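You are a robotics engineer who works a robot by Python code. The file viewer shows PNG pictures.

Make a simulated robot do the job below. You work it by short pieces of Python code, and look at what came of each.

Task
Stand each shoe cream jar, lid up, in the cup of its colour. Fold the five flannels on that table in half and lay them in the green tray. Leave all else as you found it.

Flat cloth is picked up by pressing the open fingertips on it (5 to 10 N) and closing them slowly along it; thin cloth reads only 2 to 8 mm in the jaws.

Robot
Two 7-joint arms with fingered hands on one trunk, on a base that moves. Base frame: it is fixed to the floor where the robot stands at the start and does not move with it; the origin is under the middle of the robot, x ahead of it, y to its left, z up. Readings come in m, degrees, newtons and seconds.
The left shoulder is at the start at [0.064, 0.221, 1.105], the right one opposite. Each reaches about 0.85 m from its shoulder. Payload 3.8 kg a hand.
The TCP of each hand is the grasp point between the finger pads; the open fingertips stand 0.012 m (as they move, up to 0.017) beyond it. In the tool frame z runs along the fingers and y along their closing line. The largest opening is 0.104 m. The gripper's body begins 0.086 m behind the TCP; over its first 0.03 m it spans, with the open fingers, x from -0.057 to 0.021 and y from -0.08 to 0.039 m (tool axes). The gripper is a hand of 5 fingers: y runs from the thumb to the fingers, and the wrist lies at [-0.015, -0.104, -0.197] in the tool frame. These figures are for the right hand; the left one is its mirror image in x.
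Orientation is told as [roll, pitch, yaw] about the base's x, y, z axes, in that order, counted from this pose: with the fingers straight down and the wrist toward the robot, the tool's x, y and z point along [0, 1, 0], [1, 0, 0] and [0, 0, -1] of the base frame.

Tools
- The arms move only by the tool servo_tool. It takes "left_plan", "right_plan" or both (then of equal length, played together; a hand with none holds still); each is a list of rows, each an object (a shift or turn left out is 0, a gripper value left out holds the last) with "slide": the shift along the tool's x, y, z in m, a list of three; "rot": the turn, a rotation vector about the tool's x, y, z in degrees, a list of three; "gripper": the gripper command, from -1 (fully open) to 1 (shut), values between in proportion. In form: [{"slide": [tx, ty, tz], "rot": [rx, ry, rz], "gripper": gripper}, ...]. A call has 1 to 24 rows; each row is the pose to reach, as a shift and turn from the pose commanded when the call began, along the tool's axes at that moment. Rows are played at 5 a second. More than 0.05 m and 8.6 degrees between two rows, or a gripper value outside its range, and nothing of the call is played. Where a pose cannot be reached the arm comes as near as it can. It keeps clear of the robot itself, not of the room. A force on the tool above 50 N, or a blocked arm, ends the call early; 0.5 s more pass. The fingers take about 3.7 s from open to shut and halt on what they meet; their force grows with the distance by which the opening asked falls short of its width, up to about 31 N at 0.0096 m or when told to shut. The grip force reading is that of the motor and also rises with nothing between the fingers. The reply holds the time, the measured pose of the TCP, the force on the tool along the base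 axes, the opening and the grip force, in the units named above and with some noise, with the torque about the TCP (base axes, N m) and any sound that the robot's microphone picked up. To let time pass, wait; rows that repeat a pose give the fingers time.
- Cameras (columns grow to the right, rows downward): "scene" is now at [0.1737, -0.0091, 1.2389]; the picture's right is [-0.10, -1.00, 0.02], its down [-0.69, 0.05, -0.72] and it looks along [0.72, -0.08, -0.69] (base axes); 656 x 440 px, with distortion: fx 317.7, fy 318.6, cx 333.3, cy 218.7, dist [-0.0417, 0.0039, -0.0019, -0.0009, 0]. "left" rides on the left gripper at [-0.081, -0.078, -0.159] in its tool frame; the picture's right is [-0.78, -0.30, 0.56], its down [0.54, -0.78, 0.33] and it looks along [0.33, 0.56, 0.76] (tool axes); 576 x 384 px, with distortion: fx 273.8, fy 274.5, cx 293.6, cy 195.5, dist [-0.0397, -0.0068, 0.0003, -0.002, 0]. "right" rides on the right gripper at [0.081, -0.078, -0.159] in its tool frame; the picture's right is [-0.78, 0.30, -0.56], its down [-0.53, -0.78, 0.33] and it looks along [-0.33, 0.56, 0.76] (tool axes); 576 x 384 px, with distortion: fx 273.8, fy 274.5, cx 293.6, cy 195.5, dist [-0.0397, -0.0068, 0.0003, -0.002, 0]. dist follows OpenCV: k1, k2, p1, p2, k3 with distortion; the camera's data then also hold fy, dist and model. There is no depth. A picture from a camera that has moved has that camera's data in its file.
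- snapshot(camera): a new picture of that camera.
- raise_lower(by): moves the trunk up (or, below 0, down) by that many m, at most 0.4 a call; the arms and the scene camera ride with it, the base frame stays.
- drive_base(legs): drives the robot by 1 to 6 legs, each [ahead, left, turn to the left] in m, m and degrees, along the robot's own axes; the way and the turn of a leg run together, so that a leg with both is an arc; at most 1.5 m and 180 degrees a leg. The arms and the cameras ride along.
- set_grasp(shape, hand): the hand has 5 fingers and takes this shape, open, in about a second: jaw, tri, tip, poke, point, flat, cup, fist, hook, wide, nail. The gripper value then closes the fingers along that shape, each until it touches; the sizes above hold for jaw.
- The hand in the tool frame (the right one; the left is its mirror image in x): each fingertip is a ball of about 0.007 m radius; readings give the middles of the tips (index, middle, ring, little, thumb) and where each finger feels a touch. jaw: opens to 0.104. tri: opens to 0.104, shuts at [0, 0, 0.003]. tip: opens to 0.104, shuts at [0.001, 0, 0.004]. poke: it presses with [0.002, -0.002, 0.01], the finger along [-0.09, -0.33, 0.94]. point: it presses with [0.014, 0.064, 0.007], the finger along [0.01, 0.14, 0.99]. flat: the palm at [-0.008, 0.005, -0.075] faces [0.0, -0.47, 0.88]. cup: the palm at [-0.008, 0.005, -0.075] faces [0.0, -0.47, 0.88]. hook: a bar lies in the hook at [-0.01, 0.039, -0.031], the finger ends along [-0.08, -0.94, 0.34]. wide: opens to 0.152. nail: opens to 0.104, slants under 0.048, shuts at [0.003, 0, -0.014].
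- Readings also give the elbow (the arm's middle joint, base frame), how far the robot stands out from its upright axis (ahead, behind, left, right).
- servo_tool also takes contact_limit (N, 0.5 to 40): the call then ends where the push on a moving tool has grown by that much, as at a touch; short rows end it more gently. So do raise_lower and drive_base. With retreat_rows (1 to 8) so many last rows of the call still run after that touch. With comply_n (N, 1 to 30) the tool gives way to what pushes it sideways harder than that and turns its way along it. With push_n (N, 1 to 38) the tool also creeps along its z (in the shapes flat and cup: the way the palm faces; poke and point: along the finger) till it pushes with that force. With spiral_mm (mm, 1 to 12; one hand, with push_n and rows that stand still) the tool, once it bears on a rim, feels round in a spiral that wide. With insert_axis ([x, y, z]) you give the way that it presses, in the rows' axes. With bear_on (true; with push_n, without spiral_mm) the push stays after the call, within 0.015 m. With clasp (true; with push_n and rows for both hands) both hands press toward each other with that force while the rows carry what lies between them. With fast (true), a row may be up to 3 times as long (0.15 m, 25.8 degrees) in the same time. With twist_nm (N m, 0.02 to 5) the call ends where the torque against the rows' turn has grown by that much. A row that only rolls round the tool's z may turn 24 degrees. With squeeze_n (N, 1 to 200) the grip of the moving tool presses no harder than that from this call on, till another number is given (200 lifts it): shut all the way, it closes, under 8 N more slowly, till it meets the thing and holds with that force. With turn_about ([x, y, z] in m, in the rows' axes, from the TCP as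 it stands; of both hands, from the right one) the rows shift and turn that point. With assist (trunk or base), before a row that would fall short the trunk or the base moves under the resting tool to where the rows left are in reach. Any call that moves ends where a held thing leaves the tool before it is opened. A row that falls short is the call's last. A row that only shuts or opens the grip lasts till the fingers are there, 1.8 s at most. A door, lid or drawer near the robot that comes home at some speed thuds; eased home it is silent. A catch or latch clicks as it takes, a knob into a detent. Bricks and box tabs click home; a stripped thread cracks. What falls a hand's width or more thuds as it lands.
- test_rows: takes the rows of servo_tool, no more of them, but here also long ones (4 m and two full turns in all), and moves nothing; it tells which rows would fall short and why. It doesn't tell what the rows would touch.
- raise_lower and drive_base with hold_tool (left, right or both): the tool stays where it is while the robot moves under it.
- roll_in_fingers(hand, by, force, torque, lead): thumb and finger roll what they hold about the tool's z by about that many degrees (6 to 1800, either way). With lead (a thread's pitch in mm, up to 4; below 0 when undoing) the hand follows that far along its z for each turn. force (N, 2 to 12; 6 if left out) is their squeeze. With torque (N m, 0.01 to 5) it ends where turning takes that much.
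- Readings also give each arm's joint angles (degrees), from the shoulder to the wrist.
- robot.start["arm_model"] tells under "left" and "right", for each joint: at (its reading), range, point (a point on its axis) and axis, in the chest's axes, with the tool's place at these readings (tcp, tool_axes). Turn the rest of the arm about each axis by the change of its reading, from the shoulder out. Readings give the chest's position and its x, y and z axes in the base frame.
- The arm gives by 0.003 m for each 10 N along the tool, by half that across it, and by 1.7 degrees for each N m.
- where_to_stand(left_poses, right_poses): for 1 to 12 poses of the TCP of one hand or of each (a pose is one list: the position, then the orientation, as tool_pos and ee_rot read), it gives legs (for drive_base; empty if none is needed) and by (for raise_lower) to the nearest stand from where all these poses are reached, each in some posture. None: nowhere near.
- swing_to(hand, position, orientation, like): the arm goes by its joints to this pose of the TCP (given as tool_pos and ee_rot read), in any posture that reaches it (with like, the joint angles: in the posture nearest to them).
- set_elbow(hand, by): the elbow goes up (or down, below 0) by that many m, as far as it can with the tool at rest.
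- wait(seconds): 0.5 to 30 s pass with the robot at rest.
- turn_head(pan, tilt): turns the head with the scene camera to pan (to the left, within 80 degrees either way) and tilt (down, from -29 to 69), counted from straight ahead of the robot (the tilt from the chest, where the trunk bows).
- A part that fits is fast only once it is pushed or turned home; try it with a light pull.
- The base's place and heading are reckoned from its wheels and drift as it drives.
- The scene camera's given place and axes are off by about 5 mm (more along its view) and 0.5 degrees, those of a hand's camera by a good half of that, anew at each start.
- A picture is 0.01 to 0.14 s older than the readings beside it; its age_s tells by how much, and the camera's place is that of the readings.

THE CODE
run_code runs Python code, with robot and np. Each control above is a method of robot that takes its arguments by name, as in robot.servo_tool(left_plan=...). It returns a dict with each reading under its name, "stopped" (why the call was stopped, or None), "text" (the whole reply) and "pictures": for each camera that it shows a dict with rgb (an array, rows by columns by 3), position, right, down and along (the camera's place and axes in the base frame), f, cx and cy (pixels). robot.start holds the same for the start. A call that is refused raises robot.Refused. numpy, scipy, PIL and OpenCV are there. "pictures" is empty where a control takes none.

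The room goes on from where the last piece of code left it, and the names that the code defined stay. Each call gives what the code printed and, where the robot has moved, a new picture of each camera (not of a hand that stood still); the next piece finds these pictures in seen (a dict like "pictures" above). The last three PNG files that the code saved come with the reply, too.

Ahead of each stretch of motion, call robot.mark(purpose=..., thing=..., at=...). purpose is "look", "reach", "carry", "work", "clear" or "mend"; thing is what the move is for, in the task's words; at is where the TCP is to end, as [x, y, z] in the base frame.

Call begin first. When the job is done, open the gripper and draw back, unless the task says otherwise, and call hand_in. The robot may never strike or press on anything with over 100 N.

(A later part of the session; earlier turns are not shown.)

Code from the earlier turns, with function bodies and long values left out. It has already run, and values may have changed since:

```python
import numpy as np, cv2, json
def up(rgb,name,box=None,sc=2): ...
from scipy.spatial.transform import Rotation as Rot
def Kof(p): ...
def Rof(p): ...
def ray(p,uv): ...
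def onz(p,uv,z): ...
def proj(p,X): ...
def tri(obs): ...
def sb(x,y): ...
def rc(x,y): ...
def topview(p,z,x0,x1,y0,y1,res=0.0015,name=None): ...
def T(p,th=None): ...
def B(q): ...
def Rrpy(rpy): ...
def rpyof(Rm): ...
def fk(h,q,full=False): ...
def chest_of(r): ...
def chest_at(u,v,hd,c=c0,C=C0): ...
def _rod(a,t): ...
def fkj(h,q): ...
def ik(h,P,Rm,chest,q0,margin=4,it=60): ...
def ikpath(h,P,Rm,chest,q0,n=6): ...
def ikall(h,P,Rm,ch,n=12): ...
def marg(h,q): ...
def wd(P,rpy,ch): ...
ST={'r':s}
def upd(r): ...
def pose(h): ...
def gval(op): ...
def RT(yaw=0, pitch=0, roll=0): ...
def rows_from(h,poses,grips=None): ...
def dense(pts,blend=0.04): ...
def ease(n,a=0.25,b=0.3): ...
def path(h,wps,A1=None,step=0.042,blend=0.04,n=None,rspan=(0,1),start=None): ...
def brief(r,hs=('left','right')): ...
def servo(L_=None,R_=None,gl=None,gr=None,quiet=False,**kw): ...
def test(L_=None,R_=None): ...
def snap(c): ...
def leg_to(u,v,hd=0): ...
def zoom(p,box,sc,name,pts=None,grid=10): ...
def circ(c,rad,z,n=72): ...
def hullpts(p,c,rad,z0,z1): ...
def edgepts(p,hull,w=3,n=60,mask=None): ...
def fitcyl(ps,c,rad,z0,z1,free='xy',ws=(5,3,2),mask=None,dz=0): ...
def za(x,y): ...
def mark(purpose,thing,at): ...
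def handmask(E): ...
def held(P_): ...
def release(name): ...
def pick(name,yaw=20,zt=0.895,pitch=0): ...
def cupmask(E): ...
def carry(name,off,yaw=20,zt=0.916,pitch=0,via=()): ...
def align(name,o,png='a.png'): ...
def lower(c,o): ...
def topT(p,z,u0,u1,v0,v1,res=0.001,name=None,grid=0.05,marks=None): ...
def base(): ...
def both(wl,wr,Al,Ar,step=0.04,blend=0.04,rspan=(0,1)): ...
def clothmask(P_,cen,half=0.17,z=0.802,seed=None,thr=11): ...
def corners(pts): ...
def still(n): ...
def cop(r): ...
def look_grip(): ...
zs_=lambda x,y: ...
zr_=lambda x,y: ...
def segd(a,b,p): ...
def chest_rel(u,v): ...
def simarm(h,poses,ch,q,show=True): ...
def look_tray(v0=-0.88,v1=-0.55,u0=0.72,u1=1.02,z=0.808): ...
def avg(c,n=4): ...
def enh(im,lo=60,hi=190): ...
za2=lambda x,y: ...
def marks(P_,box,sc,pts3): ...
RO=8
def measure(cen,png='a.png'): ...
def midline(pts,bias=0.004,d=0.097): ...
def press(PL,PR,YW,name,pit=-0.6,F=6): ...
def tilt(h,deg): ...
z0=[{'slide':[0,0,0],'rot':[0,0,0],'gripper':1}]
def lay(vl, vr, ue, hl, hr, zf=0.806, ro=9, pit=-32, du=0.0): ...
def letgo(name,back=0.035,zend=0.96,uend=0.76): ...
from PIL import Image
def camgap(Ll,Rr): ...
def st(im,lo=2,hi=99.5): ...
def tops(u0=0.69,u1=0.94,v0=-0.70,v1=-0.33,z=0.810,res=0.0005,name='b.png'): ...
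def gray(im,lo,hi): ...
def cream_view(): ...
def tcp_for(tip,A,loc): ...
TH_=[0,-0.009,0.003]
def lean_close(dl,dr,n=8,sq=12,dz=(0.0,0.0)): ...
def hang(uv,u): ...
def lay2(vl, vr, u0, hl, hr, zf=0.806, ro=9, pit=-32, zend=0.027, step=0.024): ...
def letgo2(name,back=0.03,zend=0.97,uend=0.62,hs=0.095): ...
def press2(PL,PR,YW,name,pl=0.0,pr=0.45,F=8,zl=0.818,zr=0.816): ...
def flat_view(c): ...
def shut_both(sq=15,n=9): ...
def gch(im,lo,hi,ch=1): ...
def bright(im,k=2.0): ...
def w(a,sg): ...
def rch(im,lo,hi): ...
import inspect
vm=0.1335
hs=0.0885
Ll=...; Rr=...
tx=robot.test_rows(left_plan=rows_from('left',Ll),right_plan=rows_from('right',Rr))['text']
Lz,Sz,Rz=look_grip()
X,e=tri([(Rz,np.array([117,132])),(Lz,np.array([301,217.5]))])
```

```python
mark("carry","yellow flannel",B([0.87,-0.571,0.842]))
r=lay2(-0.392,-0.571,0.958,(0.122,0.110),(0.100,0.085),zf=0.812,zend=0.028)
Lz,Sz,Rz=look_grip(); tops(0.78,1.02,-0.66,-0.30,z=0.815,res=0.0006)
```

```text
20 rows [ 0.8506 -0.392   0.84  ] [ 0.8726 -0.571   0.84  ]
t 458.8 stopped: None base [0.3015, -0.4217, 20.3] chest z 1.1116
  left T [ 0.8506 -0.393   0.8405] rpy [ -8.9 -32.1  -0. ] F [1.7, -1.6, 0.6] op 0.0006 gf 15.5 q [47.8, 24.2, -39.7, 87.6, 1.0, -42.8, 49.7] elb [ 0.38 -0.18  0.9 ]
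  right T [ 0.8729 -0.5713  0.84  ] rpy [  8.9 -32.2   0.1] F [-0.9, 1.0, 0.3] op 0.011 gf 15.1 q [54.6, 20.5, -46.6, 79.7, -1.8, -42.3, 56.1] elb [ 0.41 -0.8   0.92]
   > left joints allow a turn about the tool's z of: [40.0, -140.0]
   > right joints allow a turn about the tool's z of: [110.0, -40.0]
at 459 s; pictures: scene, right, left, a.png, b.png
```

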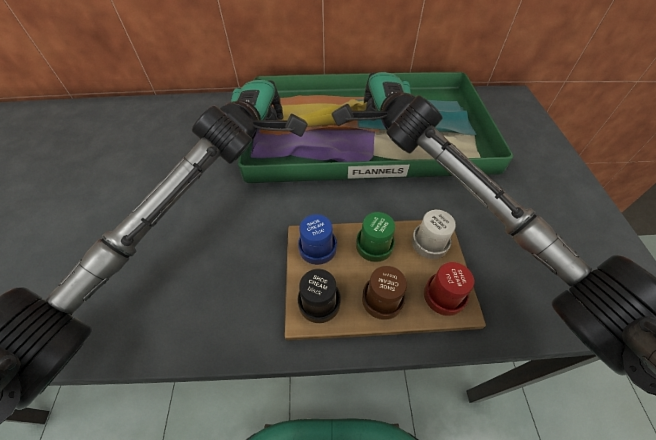

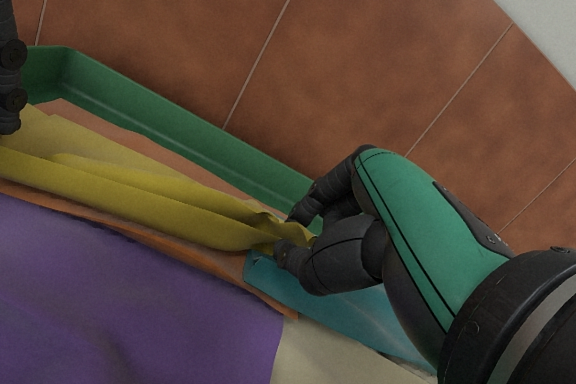

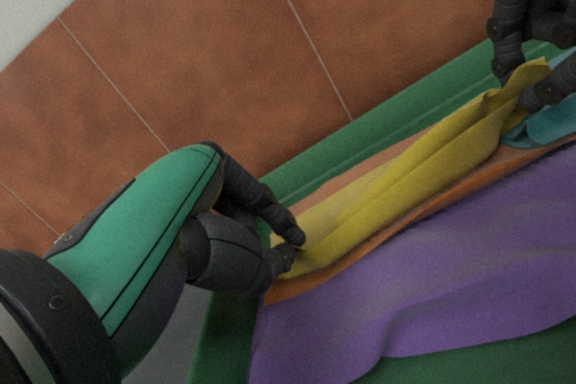

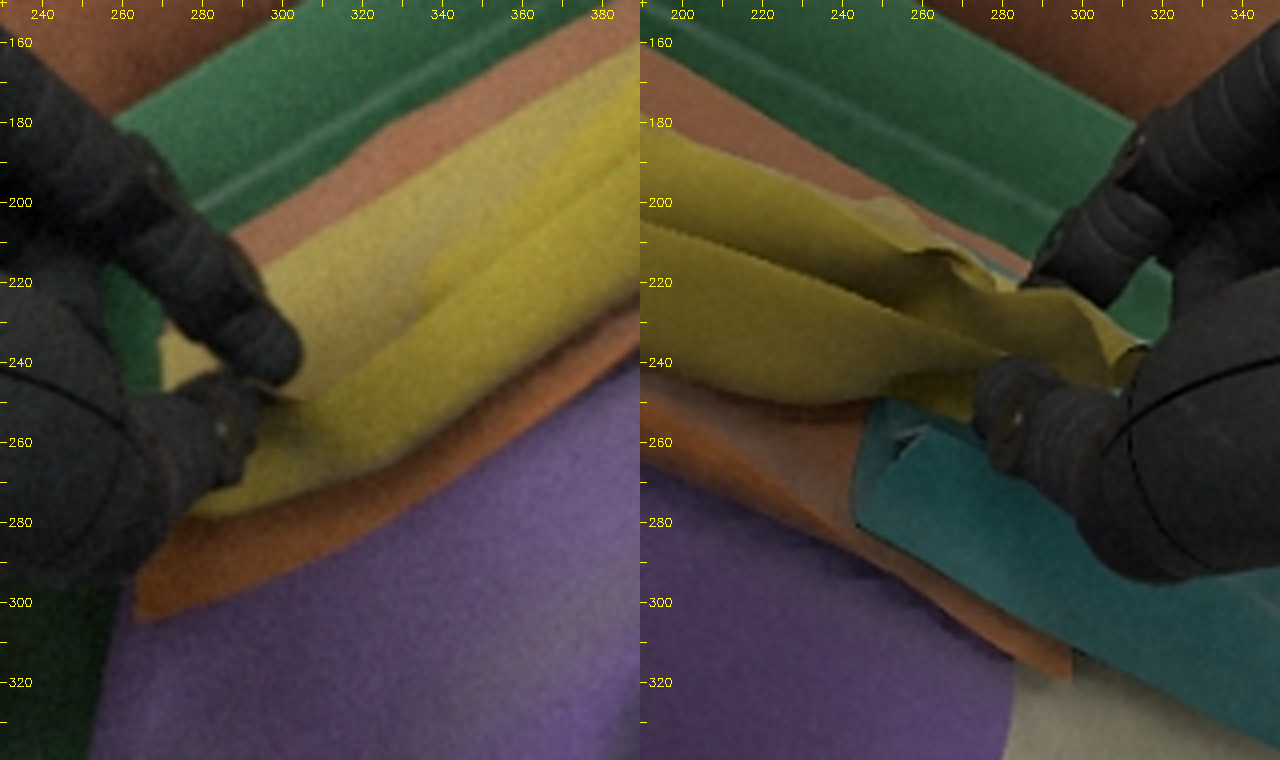

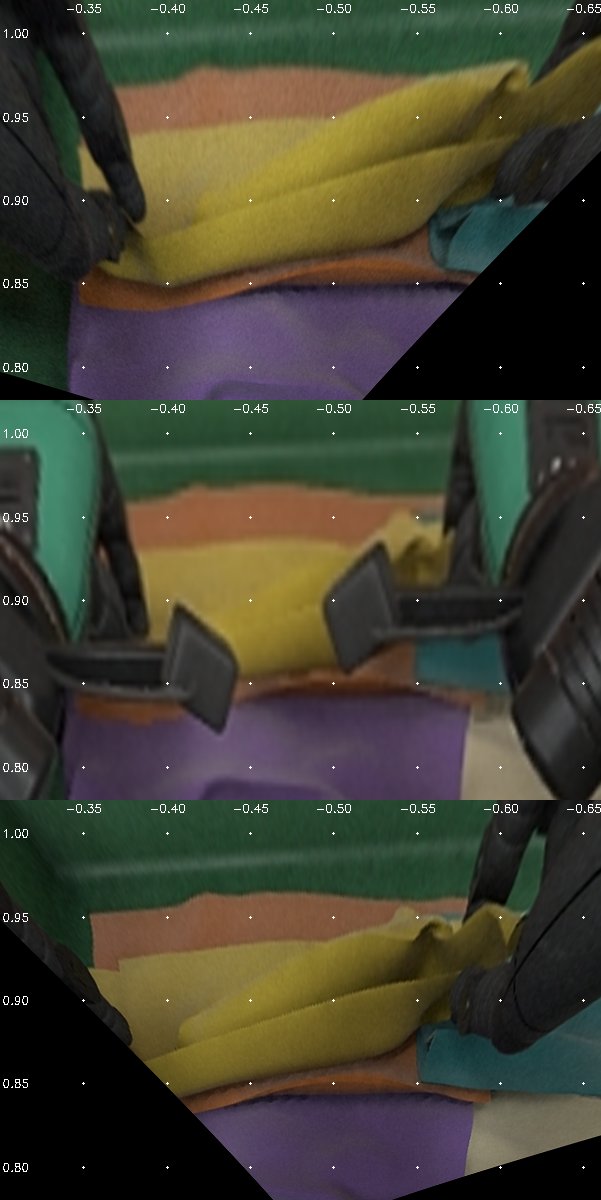

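```python
pl_,pr_=pose('left'),pose('right'); a,b=T(pl_[0]),T(pr_[0])
mark("clear","yellow flannel",B(b+[-0.02,0,0.05]))
dl=[[0,0,0.001],[0,0,0.002],[0,0,0.004],[0,0,0.007],[-0.003,0,0.012],[-0.008,0,0.022],[-0.013,0,0.034],[-0.016,0,0.043],[-0.017,0,0.046]]
dr=[[0,0,0.001],[0,0,0.002],[0,0,0.004],[0,0,0.007],[-0.002,0,0.013],[-0.006,0,0.025],[-0.012,0,0.039],[-0.017,0,0.049],[-0.02,0,0.052]]
r=servo([(B(a+d),pl_[1]) for d in dl],[(B(b+d),pr_[1]) for d in dr],gl=[gval(0.026)]*9,gr=[gval(0.036)]*9)
Lz,Sz,Rz=look_grip(); tops(0.78,1.02,-0.66,-0.30,z=0.815,res=0.0006)
```

```text
t 461.8 stopped: None base [0.3015, -0.4217, 20.3] chest z 1.1111
  left T [ 0.8333 -0.3929  0.8865] rpy [ -8.8 -32.   -0.1] F [1.0, 0.4, -0.4] op 0.0281 gf 0.1 q [49.4, 27.4, -39.3, 96.0, 5.1, -50.5, 48.7] elb [ 0.39 -0.16  0.91]
  right T [ 0.8532 -0.5722  0.8924] rpy [  8.9 -32.2   0.1] F [0.1, -0.8, 0.1] op 0.0371 gf 0.1 q [55.8, 23.5, -44.9, 89.7, 2.9, -50.9, 53.0] elb [ 0.41 -0.82  0.92]
   > left joints allow a turn about the tool's z of: [40.0, -160.0]
   > right joints allow a turn about the tool's z of: [130.0, -40.0]
at 462 s; pictures: scene, right, left, a.png, b.png
```

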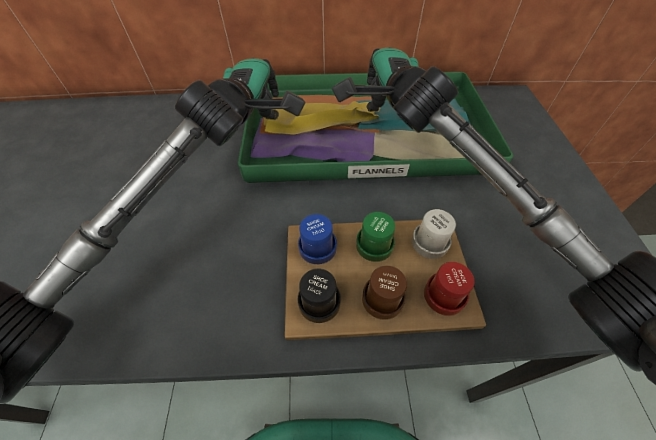

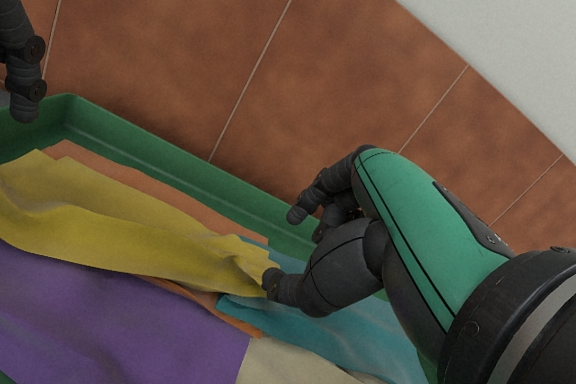

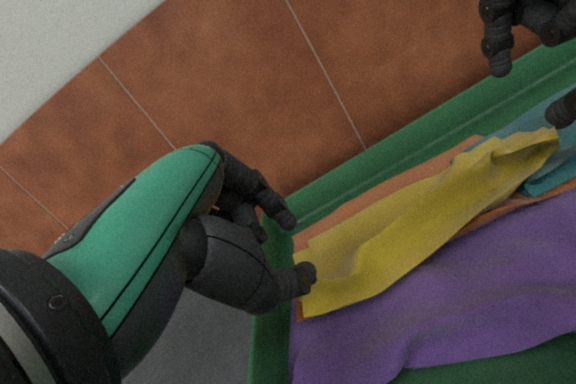

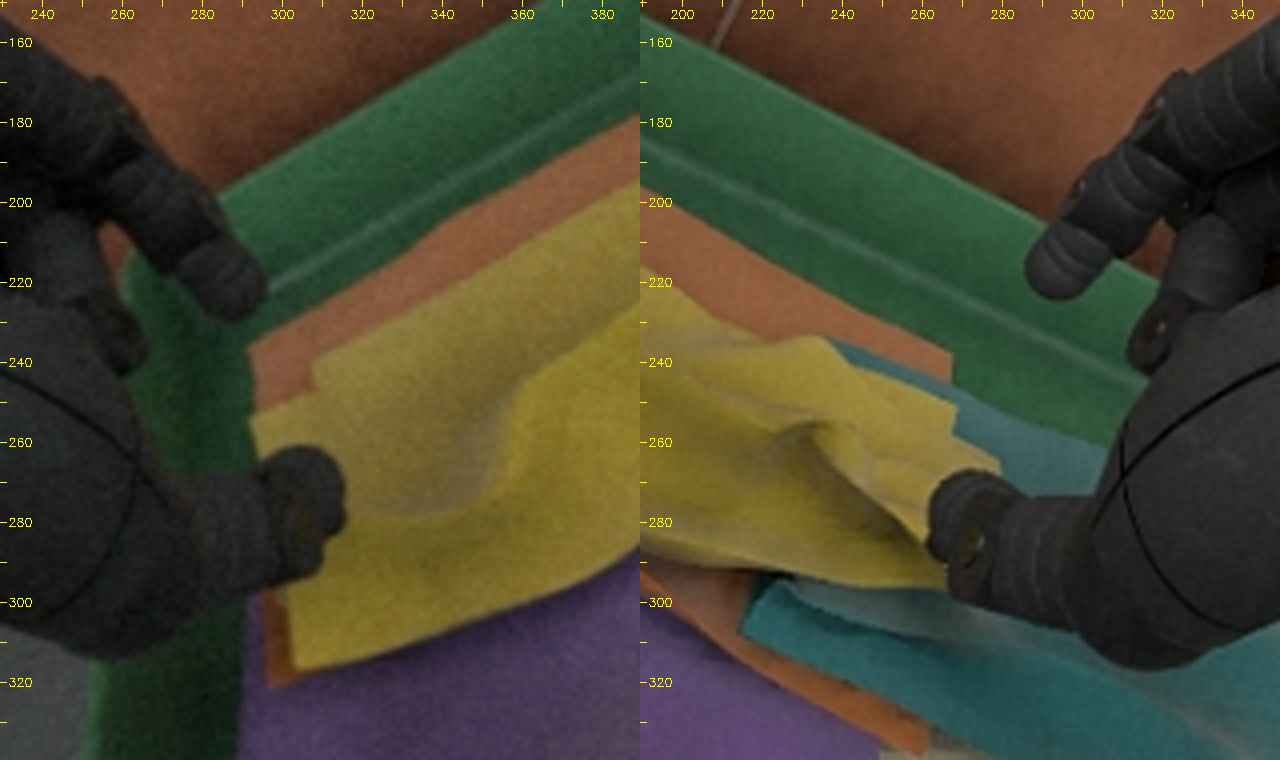

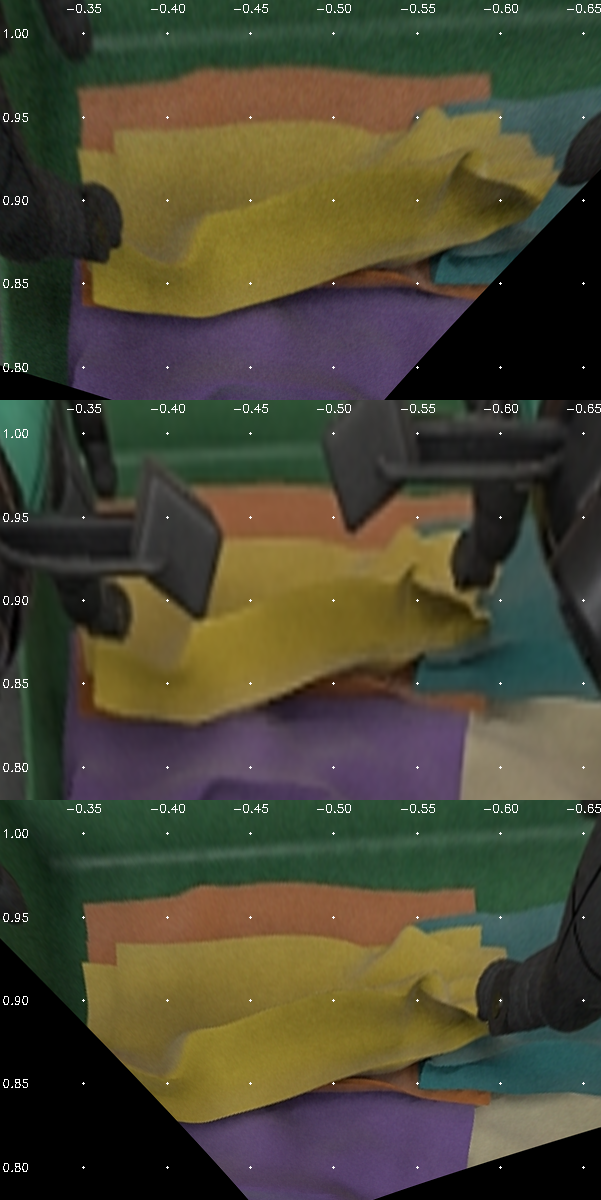

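```python
La=avg('left',6); Sa=avg('scene',6); Ra=avg('right',6)
Image.fromarray(st(zoom(La,(400,105,576,245),8,None))).save('a.png')
Image.fromarray(st(zoom(Ra,(120,195,300,335),8,None))).save('b.png')
Image.fromarray(st(zoom(Sa,(250,85,400,145),9,None))).save('c.png')
```

```text
at 462 s; pictures: a.png, b.png, c.png
```

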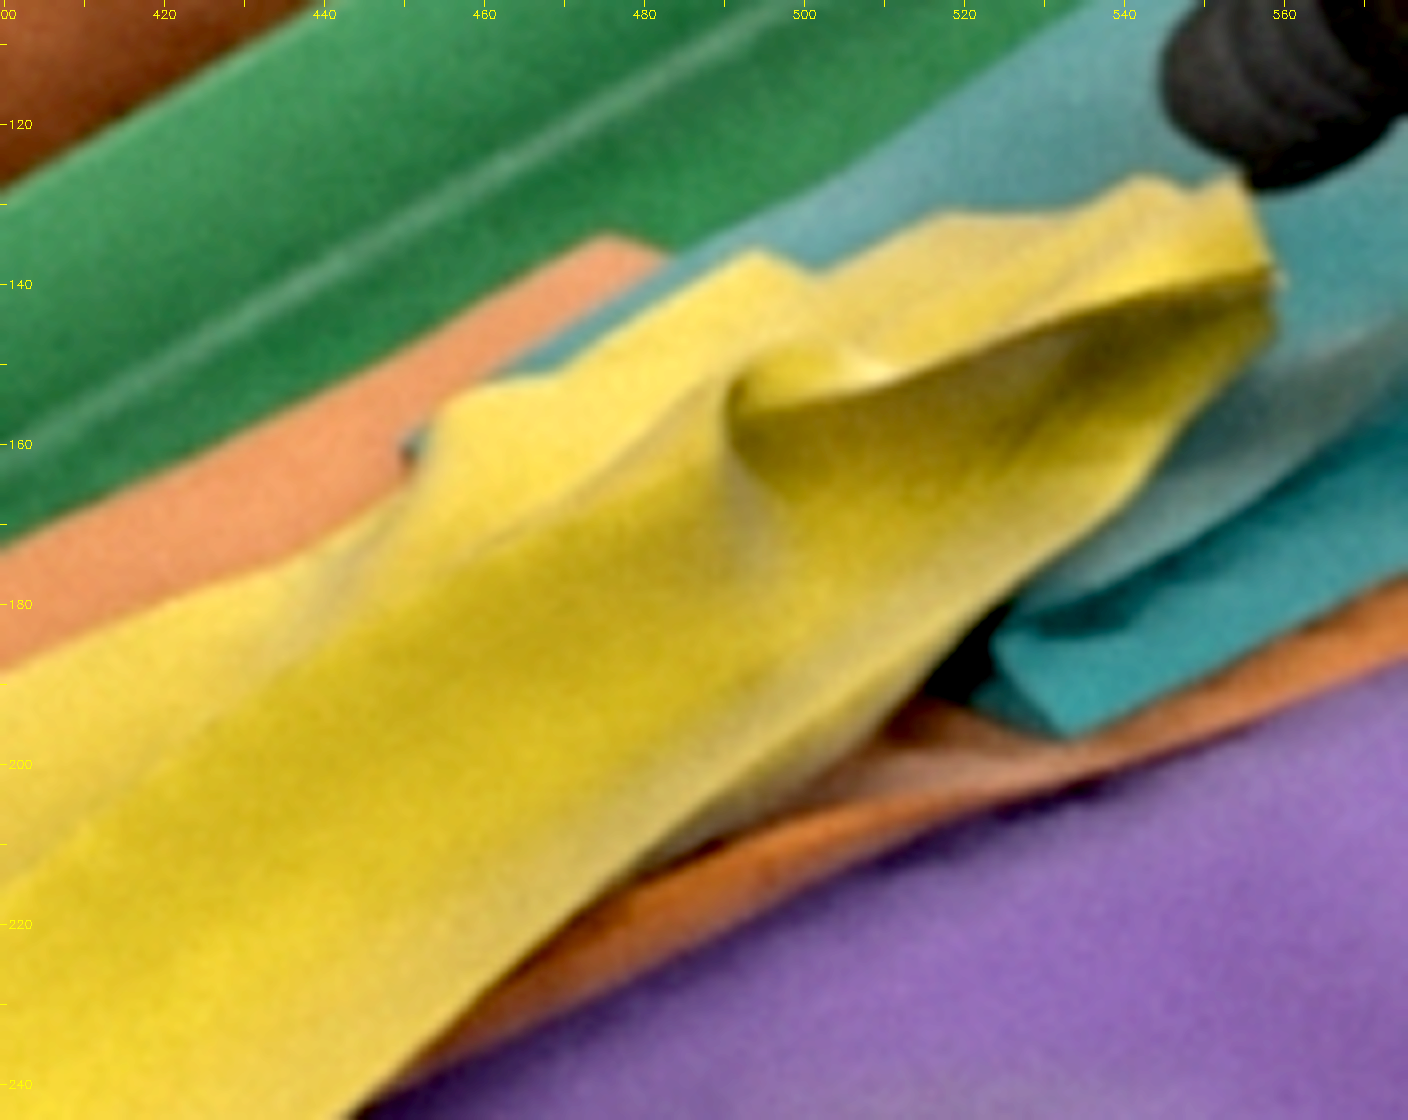

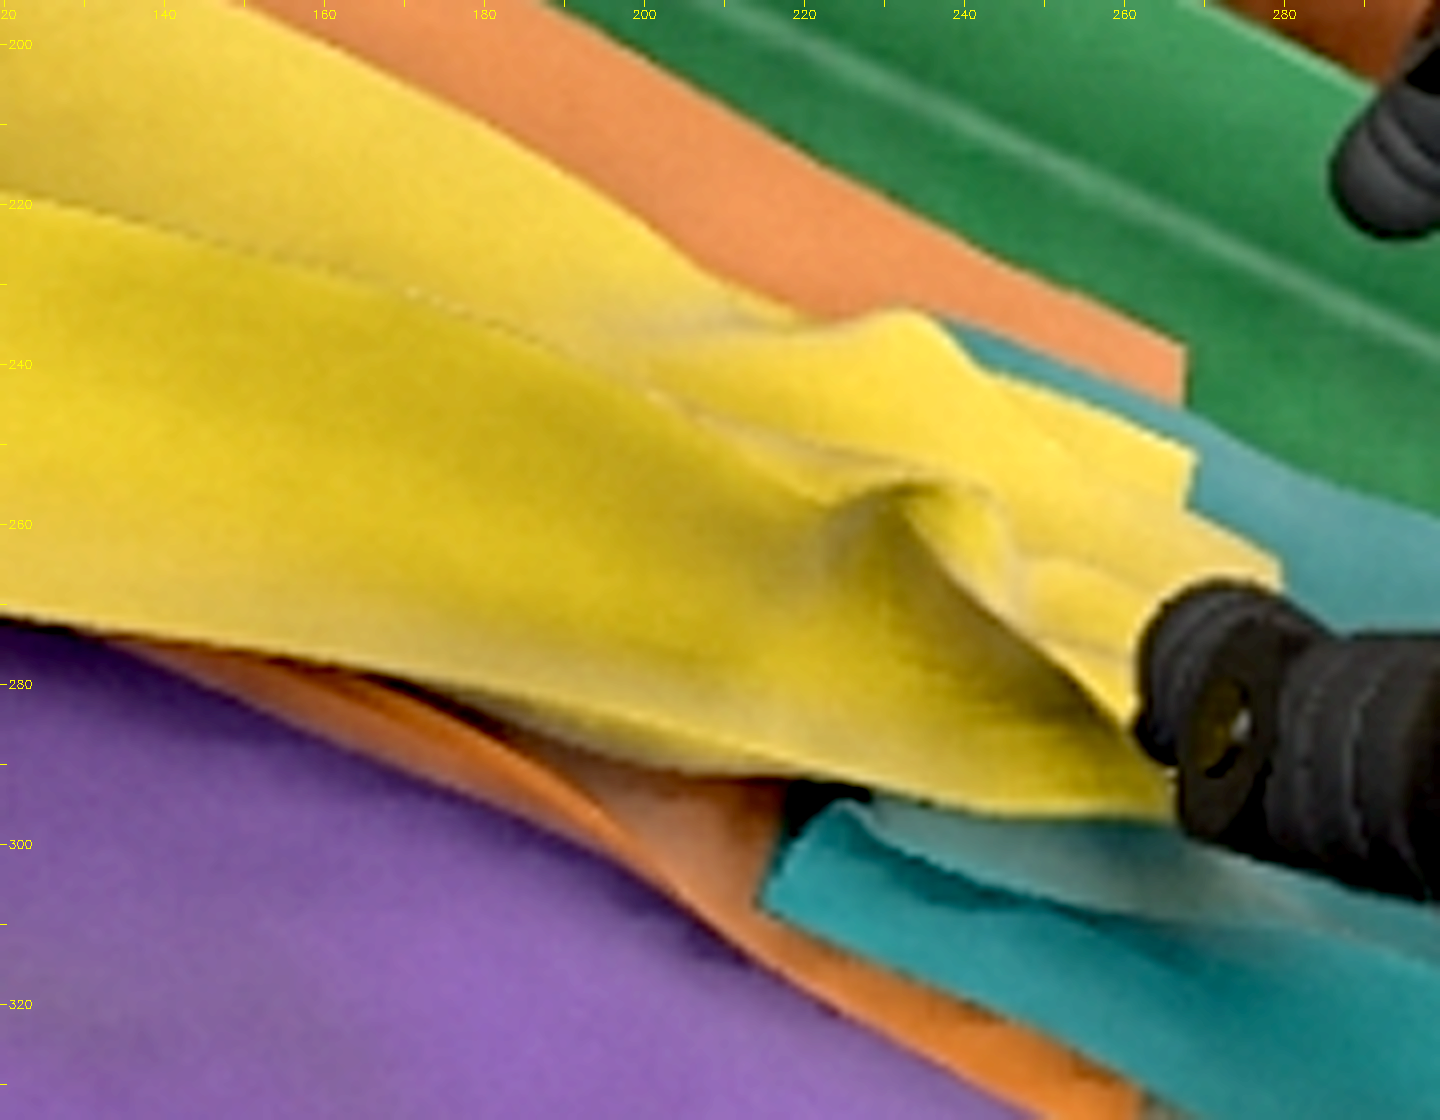

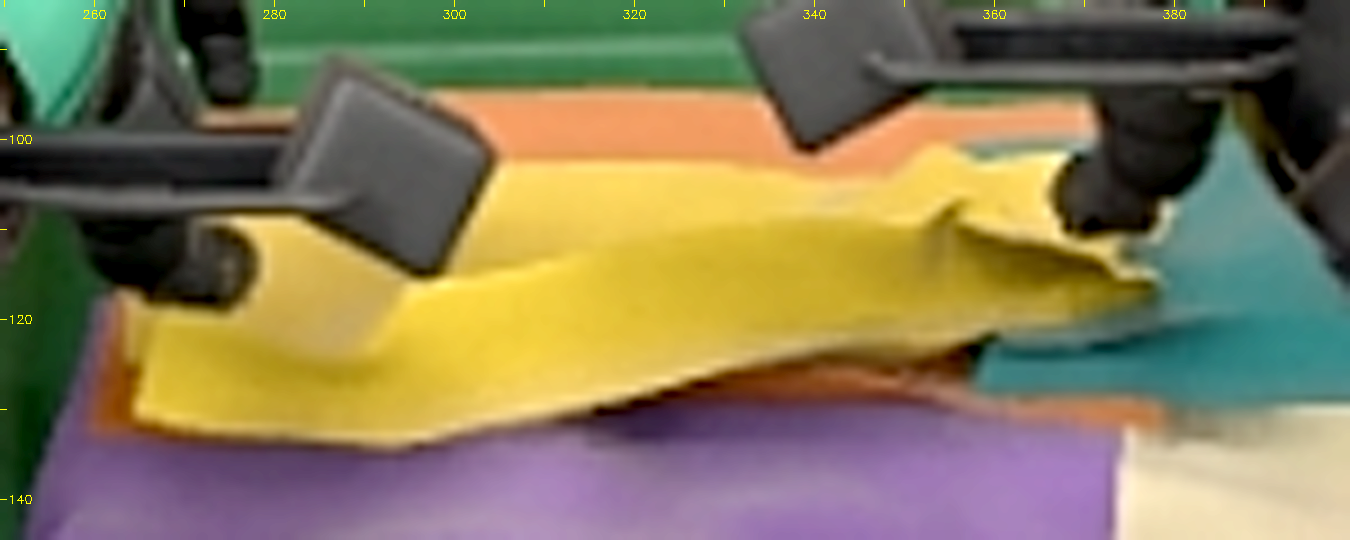

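```python
pairs={'A bottom corner':((494,135.5),(269,251)),'B top corner':((517,131),(279.5,265)),'bump':((456,154),(232,233)),'kink':((491,153),(231,256)),'orange FR':((475.5,133.5),(267.5,237.5)),'teal NL':((533,196.5),(214.5,308)),'teal wr':((524,184),(224.5,295))}
for k,(l,r_) in pairs.items():
    X,e=tri([(La,np.array(l)),(Ra,np.array(r_))]); print(k,np.round(T(X),4),e)
for k,(l,s) in {'lip end':((559,138),(378.5,115.5)),'kink':((491,153),(355.5,108)),'main end':((559,146),(377.5,118))}.items():
    X,e=tri([(La,np.array(l)),(Sa,np.array(s))]); print(k,'L+S',np.round(T(X),4),e)
for z in (0.822,0.83):
    print(z,'main fold R',[np.round(T(onz(Ra,np.array(p),z))[:2],3) for p in [(120,271.5),(180,281),(220,291),(245,296),(265,296.5)]])
    print(z,'main fold L',[np.round(T(onz(La,np.array(p),z))[:2],3) for p in [(445,242),(480,211),(515,188),(540,168),(559,146)]])
for z in (0.835,0.845):
    print(z,'lip R',[np.round(T(onz(Ra,np.array(p),z))[:2],3) for p in [(232,258),(245,272),(261,285)]],'L',[np.round(T(onz(La,np.array(p),z))[:2],3) for p in [(495,156),(525,146),(559,138)]])
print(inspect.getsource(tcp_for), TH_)
for pit in (0,-4,-8,-12):
    for u in (0.905,):
        print(pit,u,robot.test_rows(right_plan=rows_from('right',[(B([u,-0.572,0.824]),RT(0,pit,RO))]))['text'][:260].replace('\n',' | '))
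```

```text
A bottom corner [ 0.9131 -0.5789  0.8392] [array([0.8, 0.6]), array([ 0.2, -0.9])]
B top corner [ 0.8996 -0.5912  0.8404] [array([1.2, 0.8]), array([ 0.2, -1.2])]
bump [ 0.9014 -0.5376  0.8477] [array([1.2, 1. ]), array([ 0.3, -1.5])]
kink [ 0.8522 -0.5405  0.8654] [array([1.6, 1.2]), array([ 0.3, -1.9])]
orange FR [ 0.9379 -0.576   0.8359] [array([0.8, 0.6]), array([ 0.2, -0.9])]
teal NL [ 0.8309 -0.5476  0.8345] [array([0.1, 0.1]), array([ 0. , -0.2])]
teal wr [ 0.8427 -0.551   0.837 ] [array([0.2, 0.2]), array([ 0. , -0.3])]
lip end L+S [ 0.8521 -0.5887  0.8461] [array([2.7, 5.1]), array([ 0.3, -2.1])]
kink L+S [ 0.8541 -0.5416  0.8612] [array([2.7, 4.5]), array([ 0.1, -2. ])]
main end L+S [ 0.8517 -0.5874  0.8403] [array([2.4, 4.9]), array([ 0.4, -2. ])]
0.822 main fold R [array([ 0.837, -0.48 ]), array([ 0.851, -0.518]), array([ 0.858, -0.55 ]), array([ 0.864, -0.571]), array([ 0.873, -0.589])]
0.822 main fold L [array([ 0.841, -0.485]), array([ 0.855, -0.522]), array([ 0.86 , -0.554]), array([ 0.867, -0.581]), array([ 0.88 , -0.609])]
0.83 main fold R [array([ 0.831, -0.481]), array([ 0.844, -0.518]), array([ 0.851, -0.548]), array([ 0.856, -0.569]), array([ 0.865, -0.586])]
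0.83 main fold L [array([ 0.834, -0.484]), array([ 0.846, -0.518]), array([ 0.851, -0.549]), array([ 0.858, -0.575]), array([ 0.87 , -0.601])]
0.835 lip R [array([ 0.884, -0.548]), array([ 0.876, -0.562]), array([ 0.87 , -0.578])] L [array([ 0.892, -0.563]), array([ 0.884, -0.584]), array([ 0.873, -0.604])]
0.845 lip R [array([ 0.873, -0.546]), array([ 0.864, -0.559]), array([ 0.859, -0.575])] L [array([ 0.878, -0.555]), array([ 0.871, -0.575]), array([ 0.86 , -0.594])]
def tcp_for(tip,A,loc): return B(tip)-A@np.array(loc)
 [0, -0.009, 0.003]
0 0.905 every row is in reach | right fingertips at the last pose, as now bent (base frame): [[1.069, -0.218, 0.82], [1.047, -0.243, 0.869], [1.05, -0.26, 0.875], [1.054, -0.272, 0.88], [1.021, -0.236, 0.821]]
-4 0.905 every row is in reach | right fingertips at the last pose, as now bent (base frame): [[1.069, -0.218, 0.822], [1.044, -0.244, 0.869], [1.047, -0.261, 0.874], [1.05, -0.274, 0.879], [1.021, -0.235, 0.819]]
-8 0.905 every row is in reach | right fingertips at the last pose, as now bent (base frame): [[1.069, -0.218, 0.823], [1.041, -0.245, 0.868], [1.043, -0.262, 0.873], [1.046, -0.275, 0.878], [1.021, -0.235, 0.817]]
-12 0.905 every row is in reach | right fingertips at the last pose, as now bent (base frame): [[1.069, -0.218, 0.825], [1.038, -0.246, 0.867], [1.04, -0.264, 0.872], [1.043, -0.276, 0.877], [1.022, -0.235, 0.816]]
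at 462 s; pictures: scene
```

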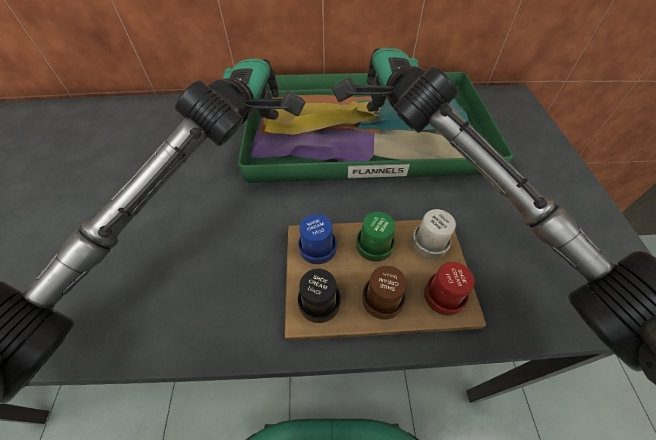

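```python
from scipy.optimize import least_squares
Image.fromarray(np.hstack([st(zoom(La,(280,220,340,330),7,None)),st(zoom(Ra,(20,125,100,235),7,None))])).save('a.png')
ref=[((475.5,133.5),(267.5,237.5),0.811),((533,196.5),(214.5,308),0.813),((291.5,236),(52,139.5),0.811)]
def rotcam(P_,w):
    Q=dict(P_); R_=Rot.from_rotvec(w).as_matrix()
    for k in ('right','down','along'): Q[k]=R_@np.array(P_[k])
    return Q
def res(w):
    Q=rotcam(La,w); o=[]
    for l,r_,z in ref: o+=list(proj(Q,onz(Ra,np.array(r_),z))-np.array(l))
    return np.r_[o,w*20]
s=least_squares(res,np.zeros(3)); print(np.degrees(s.x),np.round(s.fun,1)); Lc=rotcam(La,s.x)
pairs.update({'top L corner':((307.5,240),(67,156)),'bot L corner':((292,253),(37,149))})
for k,(l,r_) in pairs.items():
    X,e=tri([(Lc,np.array(l)),(Ra,np.array(r_))]); print(k,np.round(T(X),4),e)
# epipolar matching of the contour lines
def match(Lpts,Rpts):
    Lp=np.array(Lpts,float); t=np.linspace(0,len(Lp)-1,400); Ld=np.c_[np.interp(t,range(len(Lp)),Lp[:,0]),np.interp(t,range(len(Lp)),Lp[:,1])]
    for rp in Rpts:
        best=min(((np.abs(np.array(tri([(Lc,l),(Ra,np.array(rp,float))])[1])).sum(),i) for i,l in enumerate(Ld[::4])))
        X,e=tri([(Lc,Ld[::4][best[1]]),(Ra,np.array(rp,float))]); print('  ',rp,np.round(T(X),3),round(best[0],1))
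print(T(La['position']),T(Ra['position']),T(Sa['position']))
```

```text
[-0.5362  1.1955  1.9008] [ 1.6 -1.6 -2.8  1.1  2.   0.8 -0.2  0.4  0.7]
A bottom corner [ 0.9511 -0.5901  0.8108] [array([0.1, 0.1]), array([ 0. , -0.2])]
B top corner [ 0.9349 -0.6043  0.8129] [array([0.7, 0.5]), array([ 0.1, -0.8])]
bump [ 0.9319 -0.5412  0.8242] [array([0.2, 0.2]), array([ 0. , -0.2])]
kink [ 0.8708 -0.5436  0.849 ] [array([0.8, 0.7]), array([ 0.2, -1. ])]
orange FR [ 0.9841 -0.5878  0.804 ] [array([-0.1, -0.1]), array([-0. ,  0.1])]
teal NL [ 0.8443 -0.5509  0.8178] [array([-0.4, -0.3]), array([-0.1,  0.5])]
teal wr [ 0.8587 -0.5549  0.819 ] [array([-0.3, -0.3]), array([-0.1,  0.4])]
top L corner [ 0.9696 -0.3481  0.7863] [array([-0.5, -0.7]), array([-0.4,  1. ])]
bot L corner [ 0.9588 -0.3237  0.7854] [array([-0.3, -0.4]), array([-0.2,  0.6])]
[ 0.6765 -0.4474  0.9882] [ 0.697  -0.5171  0.9948] [ 0.3036 -0.4996  1.2253]
at 462 s; pictures: a.png
```

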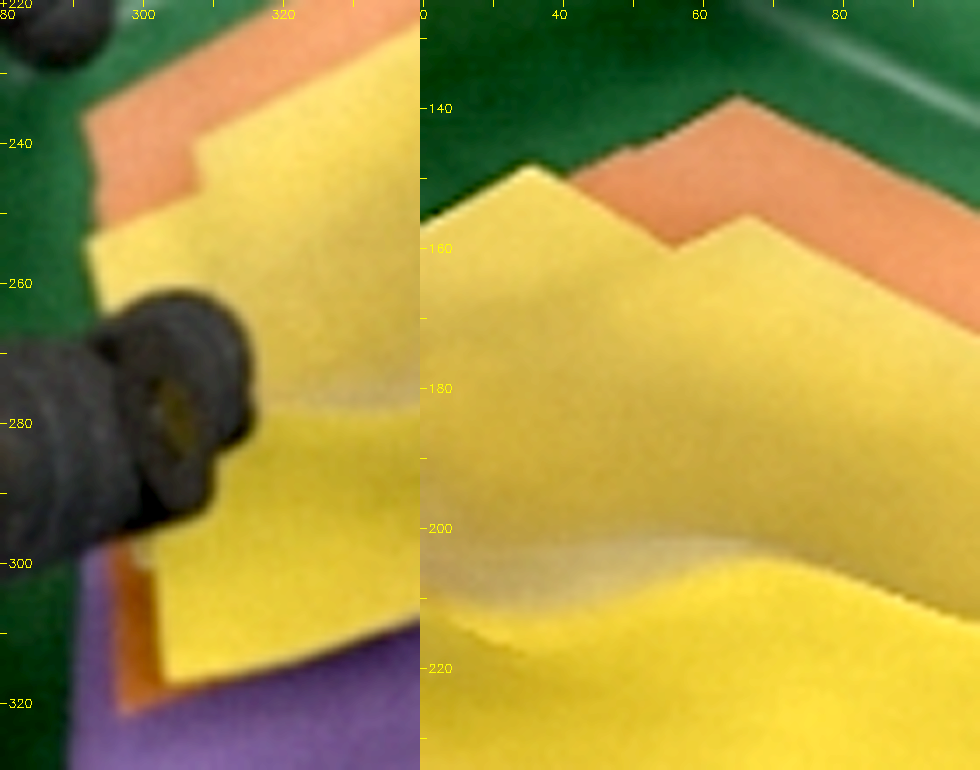

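```python
ref=[((475.5,133.5),(267.5,237.5),0.809),((533,196.5),(214.5,308),0.814),((291.5,236),(65,138.5),0.809)]
s=least_squares(res,np.zeros(3)); print(np.degrees(s.x),np.round(s.fun,1)); Lc=rotcam(La,s.x)
pairs.update({'top L corner':((307.5,240),(66.5,155.5)),'bot L corner':((292,253.5),(35.5,148.5))})
for k,(l,r_) in pairs.items():
    X,e=tri([(Lc,np.array(l)),(Ra,np.array(r_))]); print(k,np.round(T(X),4),e)
print('lip'); match([(492,156),(500,155),(510,152),(525,146),(540,141.5),(559,138)],[(236,263),(245,272),(253,278),(261,286)])
print('main'); match([(445,242),(480,211),(515,188),(528,177),(540,168),(548,156),(559,146)],[(150,275),(180,281),(220,291),(245,296),(265,296.5)])
for nm,q in (('lip end',(559,138)),('main end',(559,146))):
    print(nm,[np.round(T(onz(Lc,np.array(q),z)),3) for z in (0.825,0.835,0.845)])
print('scene lip end',[np.round(T(onz(Sa,np.array((378.5,115.5)),z)),3) for z in (0.825,0.835,0.845)],'scene kink',T(onz(Sa,np.array((355.5,108)),0.848)))
```

```text
[0.5551 0.9564 0.9409] [-0.8  0.2 -2.5  0.8  4.9 -1.1  0.2  0.3  0.3]
A bottom corner [ 0.9435 -0.5881  0.816 ] [array([-0.1, -0. ]), array([-0. ,  0.1])]
B top corner [ 0.9289 -0.6024  0.8169] [array([0.3, 0.2]), array([ 0. , -0.3])]
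bump [ 0.9253 -0.5404  0.8292] [array([0.4, 0.3]), array([ 0.1, -0.5])]
kink [ 0.8678 -0.5431  0.8515] [array([0.8, 0.6]), array([ 0.2, -0.9])]
orange FR [ 0.9734 -0.5852  0.811 ] [array([-0.1, -0.1]), array([-0.1,  0.1])]
teal NL [ 0.8442 -0.5508  0.8179] [array([-0.5, -0.3]), array([-0.1,  0.5])]
teal wr [ 0.8579 -0.5547  0.8198] [array([-0.4, -0.3]), array([-0.1,  0.4])]
top L corner [ 0.9577 -0.3551  0.7986] [array([0.7, 0.7]), array([ 0.3, -1.1])]
bot L corner [ 0.9451 -0.3325  0.799 ] [array([1.1, 1.1]), array([ 0.5, -1.9])]
lip
   (236, 263) [ 0.868 -0.55   0.846] 0.1
   (245, 272) [ 0.856 -0.557  0.853] 0.0
   (253, 278) [ 0.855 -0.565  0.852] 0.2
   (261, 286) [ 0.85  -0.572  0.852] 0.0
main
   (150, 275) [ 0.895 -0.491  0.763] 0.8
   (180, 281) [ 0.853 -0.518  0.82 ] 0.0
   (220, 291) [ 0.882 -0.554  0.797] 0.0
   (245, 296) [ 0.906 -0.585  0.778] 0.0
   (265, 296.5) [ 1.219 -0.73   0.482] 0.0
lip end [array([ 0.88 , -0.603,  0.825]), array([ 0.867, -0.594,  0.835]), array([ 0.855, -0.584,  0.845])]
main end [array([ 0.871, -0.596,  0.825]), array([ 0.859, -0.587,  0.835]), array([ 0.847, -0.578,  0.845])]
scene lip end [array([ 0.875, -0.592,  0.825]), array([ 0.861, -0.59 ,  0.835]), array([ 0.847, -0.588,  0.845])] scene kink [ 0.8672 -0.5426  0.848 ]
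at 462 s; pictures: none, as the robot has not moved
```

```python
mark("mend","yellow flannel",B([0.867,-0.570,0.847]))
R_=path('right',[B([0.866,-0.571,0.885]),B([0.867,-0.570,0.847])],RT(0,3,RO),step=0.02,blend=0.015,rspan=(0,0.7))
print(len(R_),robot.test_rows(right_plan=rows_from('right',R_))['text'][:40],camgap([pose('left')]*len(R_),R_)[:,0].min())
for q in ([0.875,-0.57,0.88],[0.843,-0.57,0.84]): print(robot.test_rows(right_plan=rows_from('right',[(B(q),RT(0,8,RO))]))['text'][:60])
r=servo(None,R_)
La=avg('left',3); Sz=snap('scene'); Ra=avg('right',3)
Image.fromarray(np.hstack([st(zoom(La,(440,70,576,230),5,None)),st(zoom(Ra,(190,170,350,330),5,None))])).save('a.png')
```

```text
9 every row is in reach
right fingertips a 0.07457198190874796
every row is in reach
right fingertips at the last pose, as 
every row is in reach
right fingertips at the last pose, as 
t 463.8 stopped: None base [0.3015, -0.4217, 20.3] chest z 1.1118
  right T [ 0.8668 -0.5699  0.8463] rpy [7.9 3.2 0.1] F [0.4, -0.6, 0.4] op 0.0371 gf 0.0 q [75.6, 9.0, -44.8, 51.9, 34.5, -68.7, 31.3] elb [ 0.48 -0.75  1.  ]
   > right joints allow a turn about the tool's z of: [40.0, -40.0]
at 464 s; pictures: scene, right, a.png
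```

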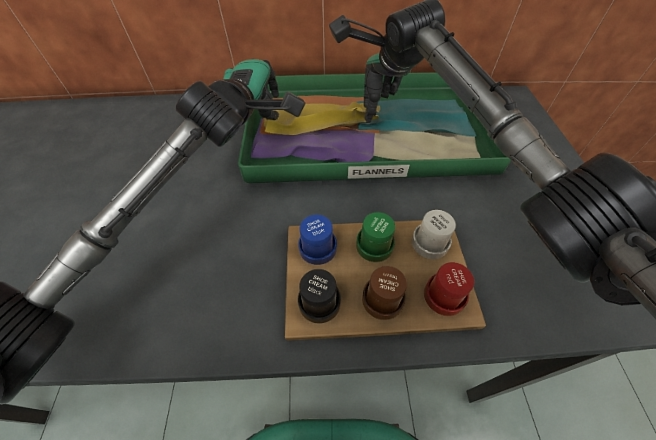

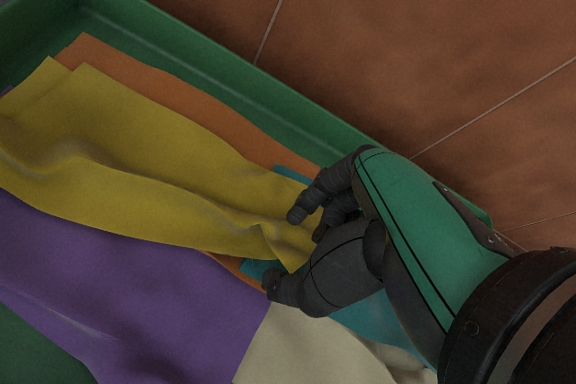

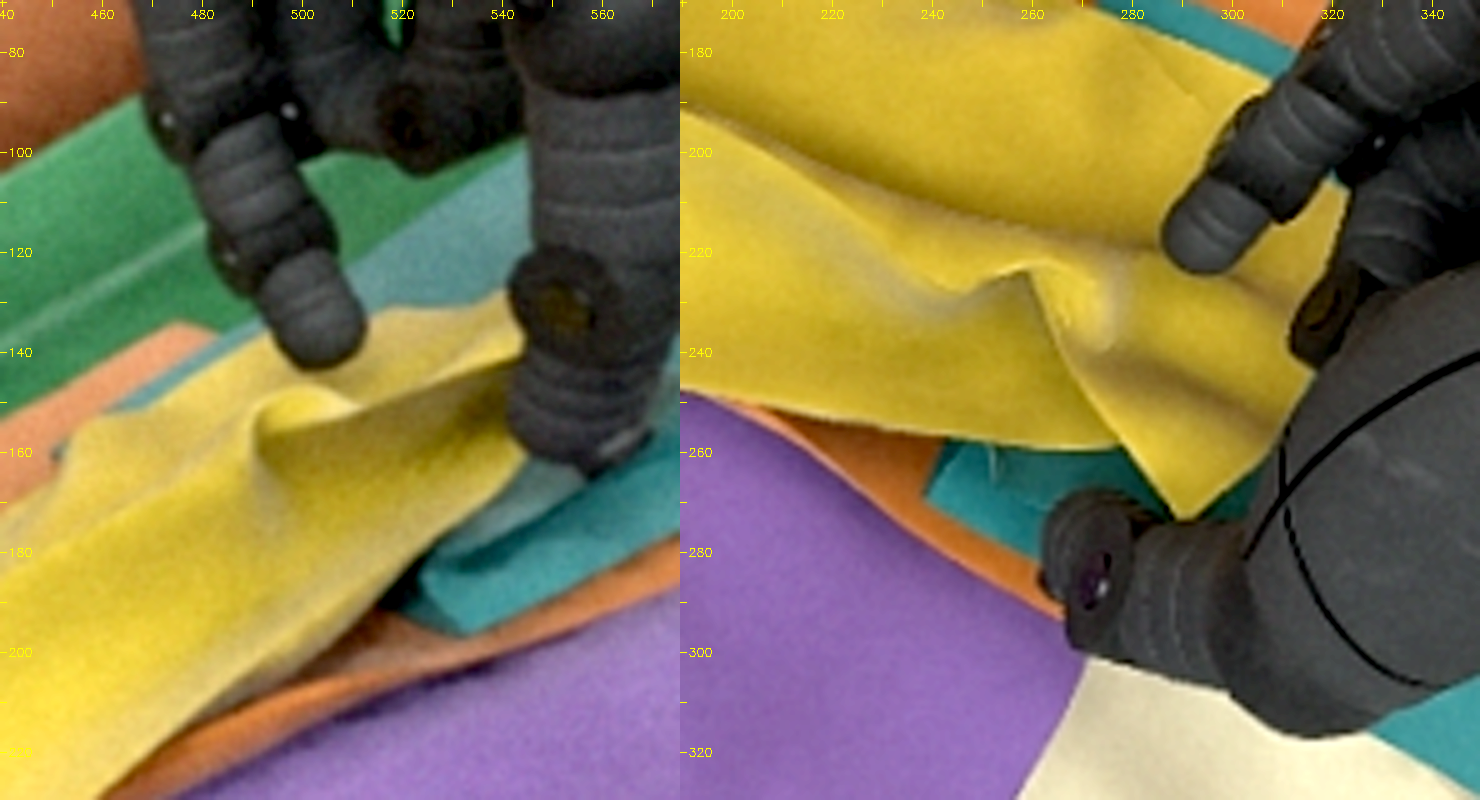

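```python
print('kink',[np.round(x,4) if i==0 else x for i,x in enumerate((lambda X,e:(T(X),e))(*tri([(Rz,np.array((231,256))),(Ra,np.array((259.5,223.5)))])))])
for nm,l,r_ in (('kink',(491,153),(259.5,223.5)),('lip end',(559,138),(290,273)),('teal NL',(533,196.5),(238.5,269)),('main end?',(559,146),(278,258))):
    for P_ in (La,Lc):
        X,e=tri([(P_,np.array(l)),(Ra,np.array(r_))]); print(nm,np.round(T(X),4),e)
X,e=tri([(Rz,np.array((214.5,308))),(Ra,np.array((238.5,269)))]); print('teal NL RR',T(X),e)
print('lip RR')
def match2(P1,pts1,P2,pts2):
    Lp=np.array(pts1,float); t=np.linspace(0,len(Lp)-1,100); Ld=np.c_[np.interp(t,range(len(Lp)),Lp[:,0]),np.interp(t,range(len(Lp)),Lp[:,1])]
    for rp in pts2:
        best=min(((np.abs(np.array(tri([(P1,l),(P2,np.array(rp,float))])[1])).sum(),i) for i,l in enumerate(Ld)))
        X,e=tri([(P1,Ld[best[1]]),(P2,np.array(rp,float))]); print('  ',rp,np.round(T(X),3),round(best[0],1),np.round(Ld[best[1]]))
match2(Lc,[(492,156),(500,155),(510,152),(525,146),(540,141.5),(559,138)],Ra,[(264,236),(270,248),(278,259),(290,273)])
p,A=pose('right'); print([np.round(T(p+A@np.array(ST['r']['right_fingertips'][i])),3) for i in (0,4)])
Image.fromarray(np.vstack([topT(Ra,z,0.80,0.99,-0.64,-0.33,res=0.0004,marks=[T(p)]) for z in (0.818,0.84)])).save('b.png')
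```

```text
kink [array([ 0.8713, -0.5439,  0.8476]), [array([-0., -0.]), array([0., 0.])]]
kink [ 0.8655 -0.5439  0.8586] [array([-3.6,  0.8]), array([2., 3.])]
kink [ 0.8698 -0.5435  0.851 ] [array([-0.3,  0.1]), array([0.2, 0.3])]
lip end [ 0.845  -0.5766  0.8577] [array([-7.1,  2.3]), array([3.7, 5.3])]
lip end [ 0.8483 -0.5771  0.8508] [array([-2.8,  1. ]), array([1.5, 2. ])]
teal NL [ 0.8412 -0.5504  0.8259] [array([-5.2,  0.9]), array([2.5, 3.8])]
teal NL [ 0.8441 -0.55    0.8179] [array([-1.5,  0.3]), array([0.7, 1.1])]
main end? [ 0.8487 -0.5716  0.8517] [array([-16.9,   3.6]), array([ 7.2, 12.8])]
main end? [ 0.8529 -0.5726  0.8434] [array([-12.6,   2.9]), array([5.6, 9.2])]
teal NL RR [ 0.8446 -0.55    0.8178] [array([-1. , -0.3]), array([1. , 0.5])]
lip RR
   (264, 236) [ 0.865 -0.55   0.848] 0.3 [504. 154.]
   (270, 248) [ 0.858 -0.556  0.852] 0.0 [518. 149.]
   (278, 259) [ 0.853 -0.564  0.853] 0.3 [532. 144.]
   (290, 273) [ 0.849 -0.575  0.852] 0.3 [553. 139.]
[array([ 0.891, -0.569,  0.841]), array([ 0.841, -0.569,  0.845])]
at 464 s; pictures: b.png
```

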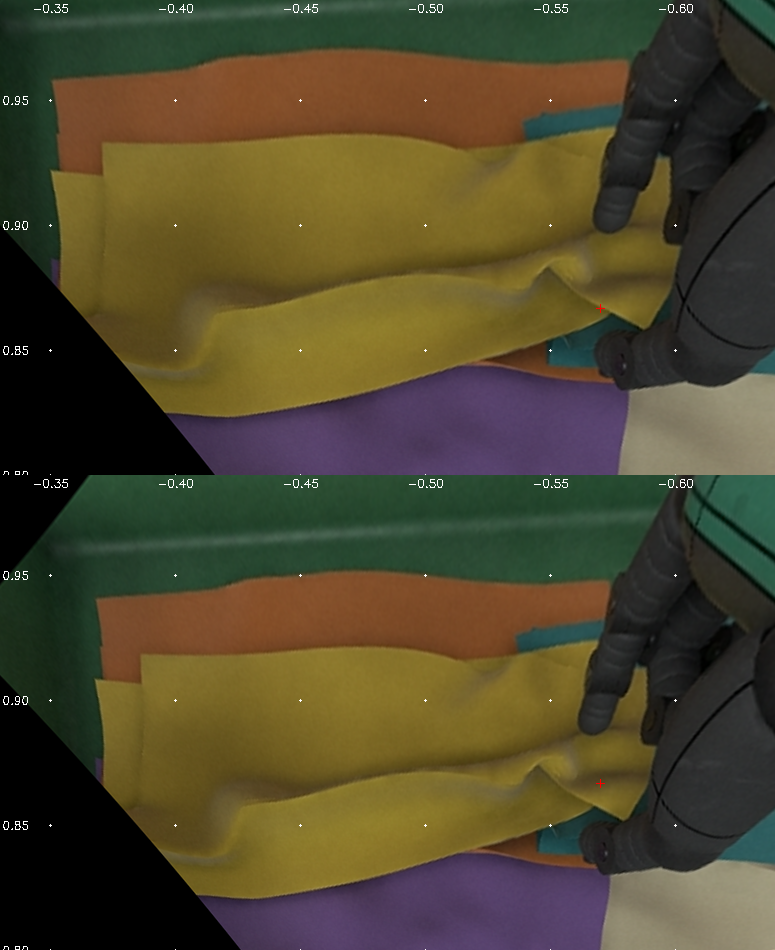

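```python
p,A=pose('right')
R_=[(B([0.867,-0.567,0.846]),A)]*8
r=servo(None,R_,gr=[1]*8,squeeze_n=9)
if r['right_finger_force']<5:
    print(r['stopped']); r=upd(robot.servo_tool(right_plan=z0*4,squeeze_n=9)); brief(r,['right'])
La=avg('left',3); Sz=snap('scene'); Ra=avg('right',3)
Image.fromarray(np.hstack([st(zoom(La,(440,70,576,230),5,None)),st(zoom(Ra,(190,170,350,330),5,None))])).save('a.png')
```

```text
t 465.9 stopped: None base [0.3015, -0.4217, 20.3] chest z 1.1118
  right T [ 0.8669 -0.567   0.8461] rpy [8.  3.1 0.1] F [-0.1, -0.8, 0.7] op 0.0 gf 8.6 q [75.7, 8.6, -44.9, 51.5, 34.3, -68.5, 31.5] elb [ 0.48 -0.74  1.  ]
   > right joints allow a turn about the tool's z of: [40.0, -40.0]
at 466 s; pictures: scene, right, a.png
```

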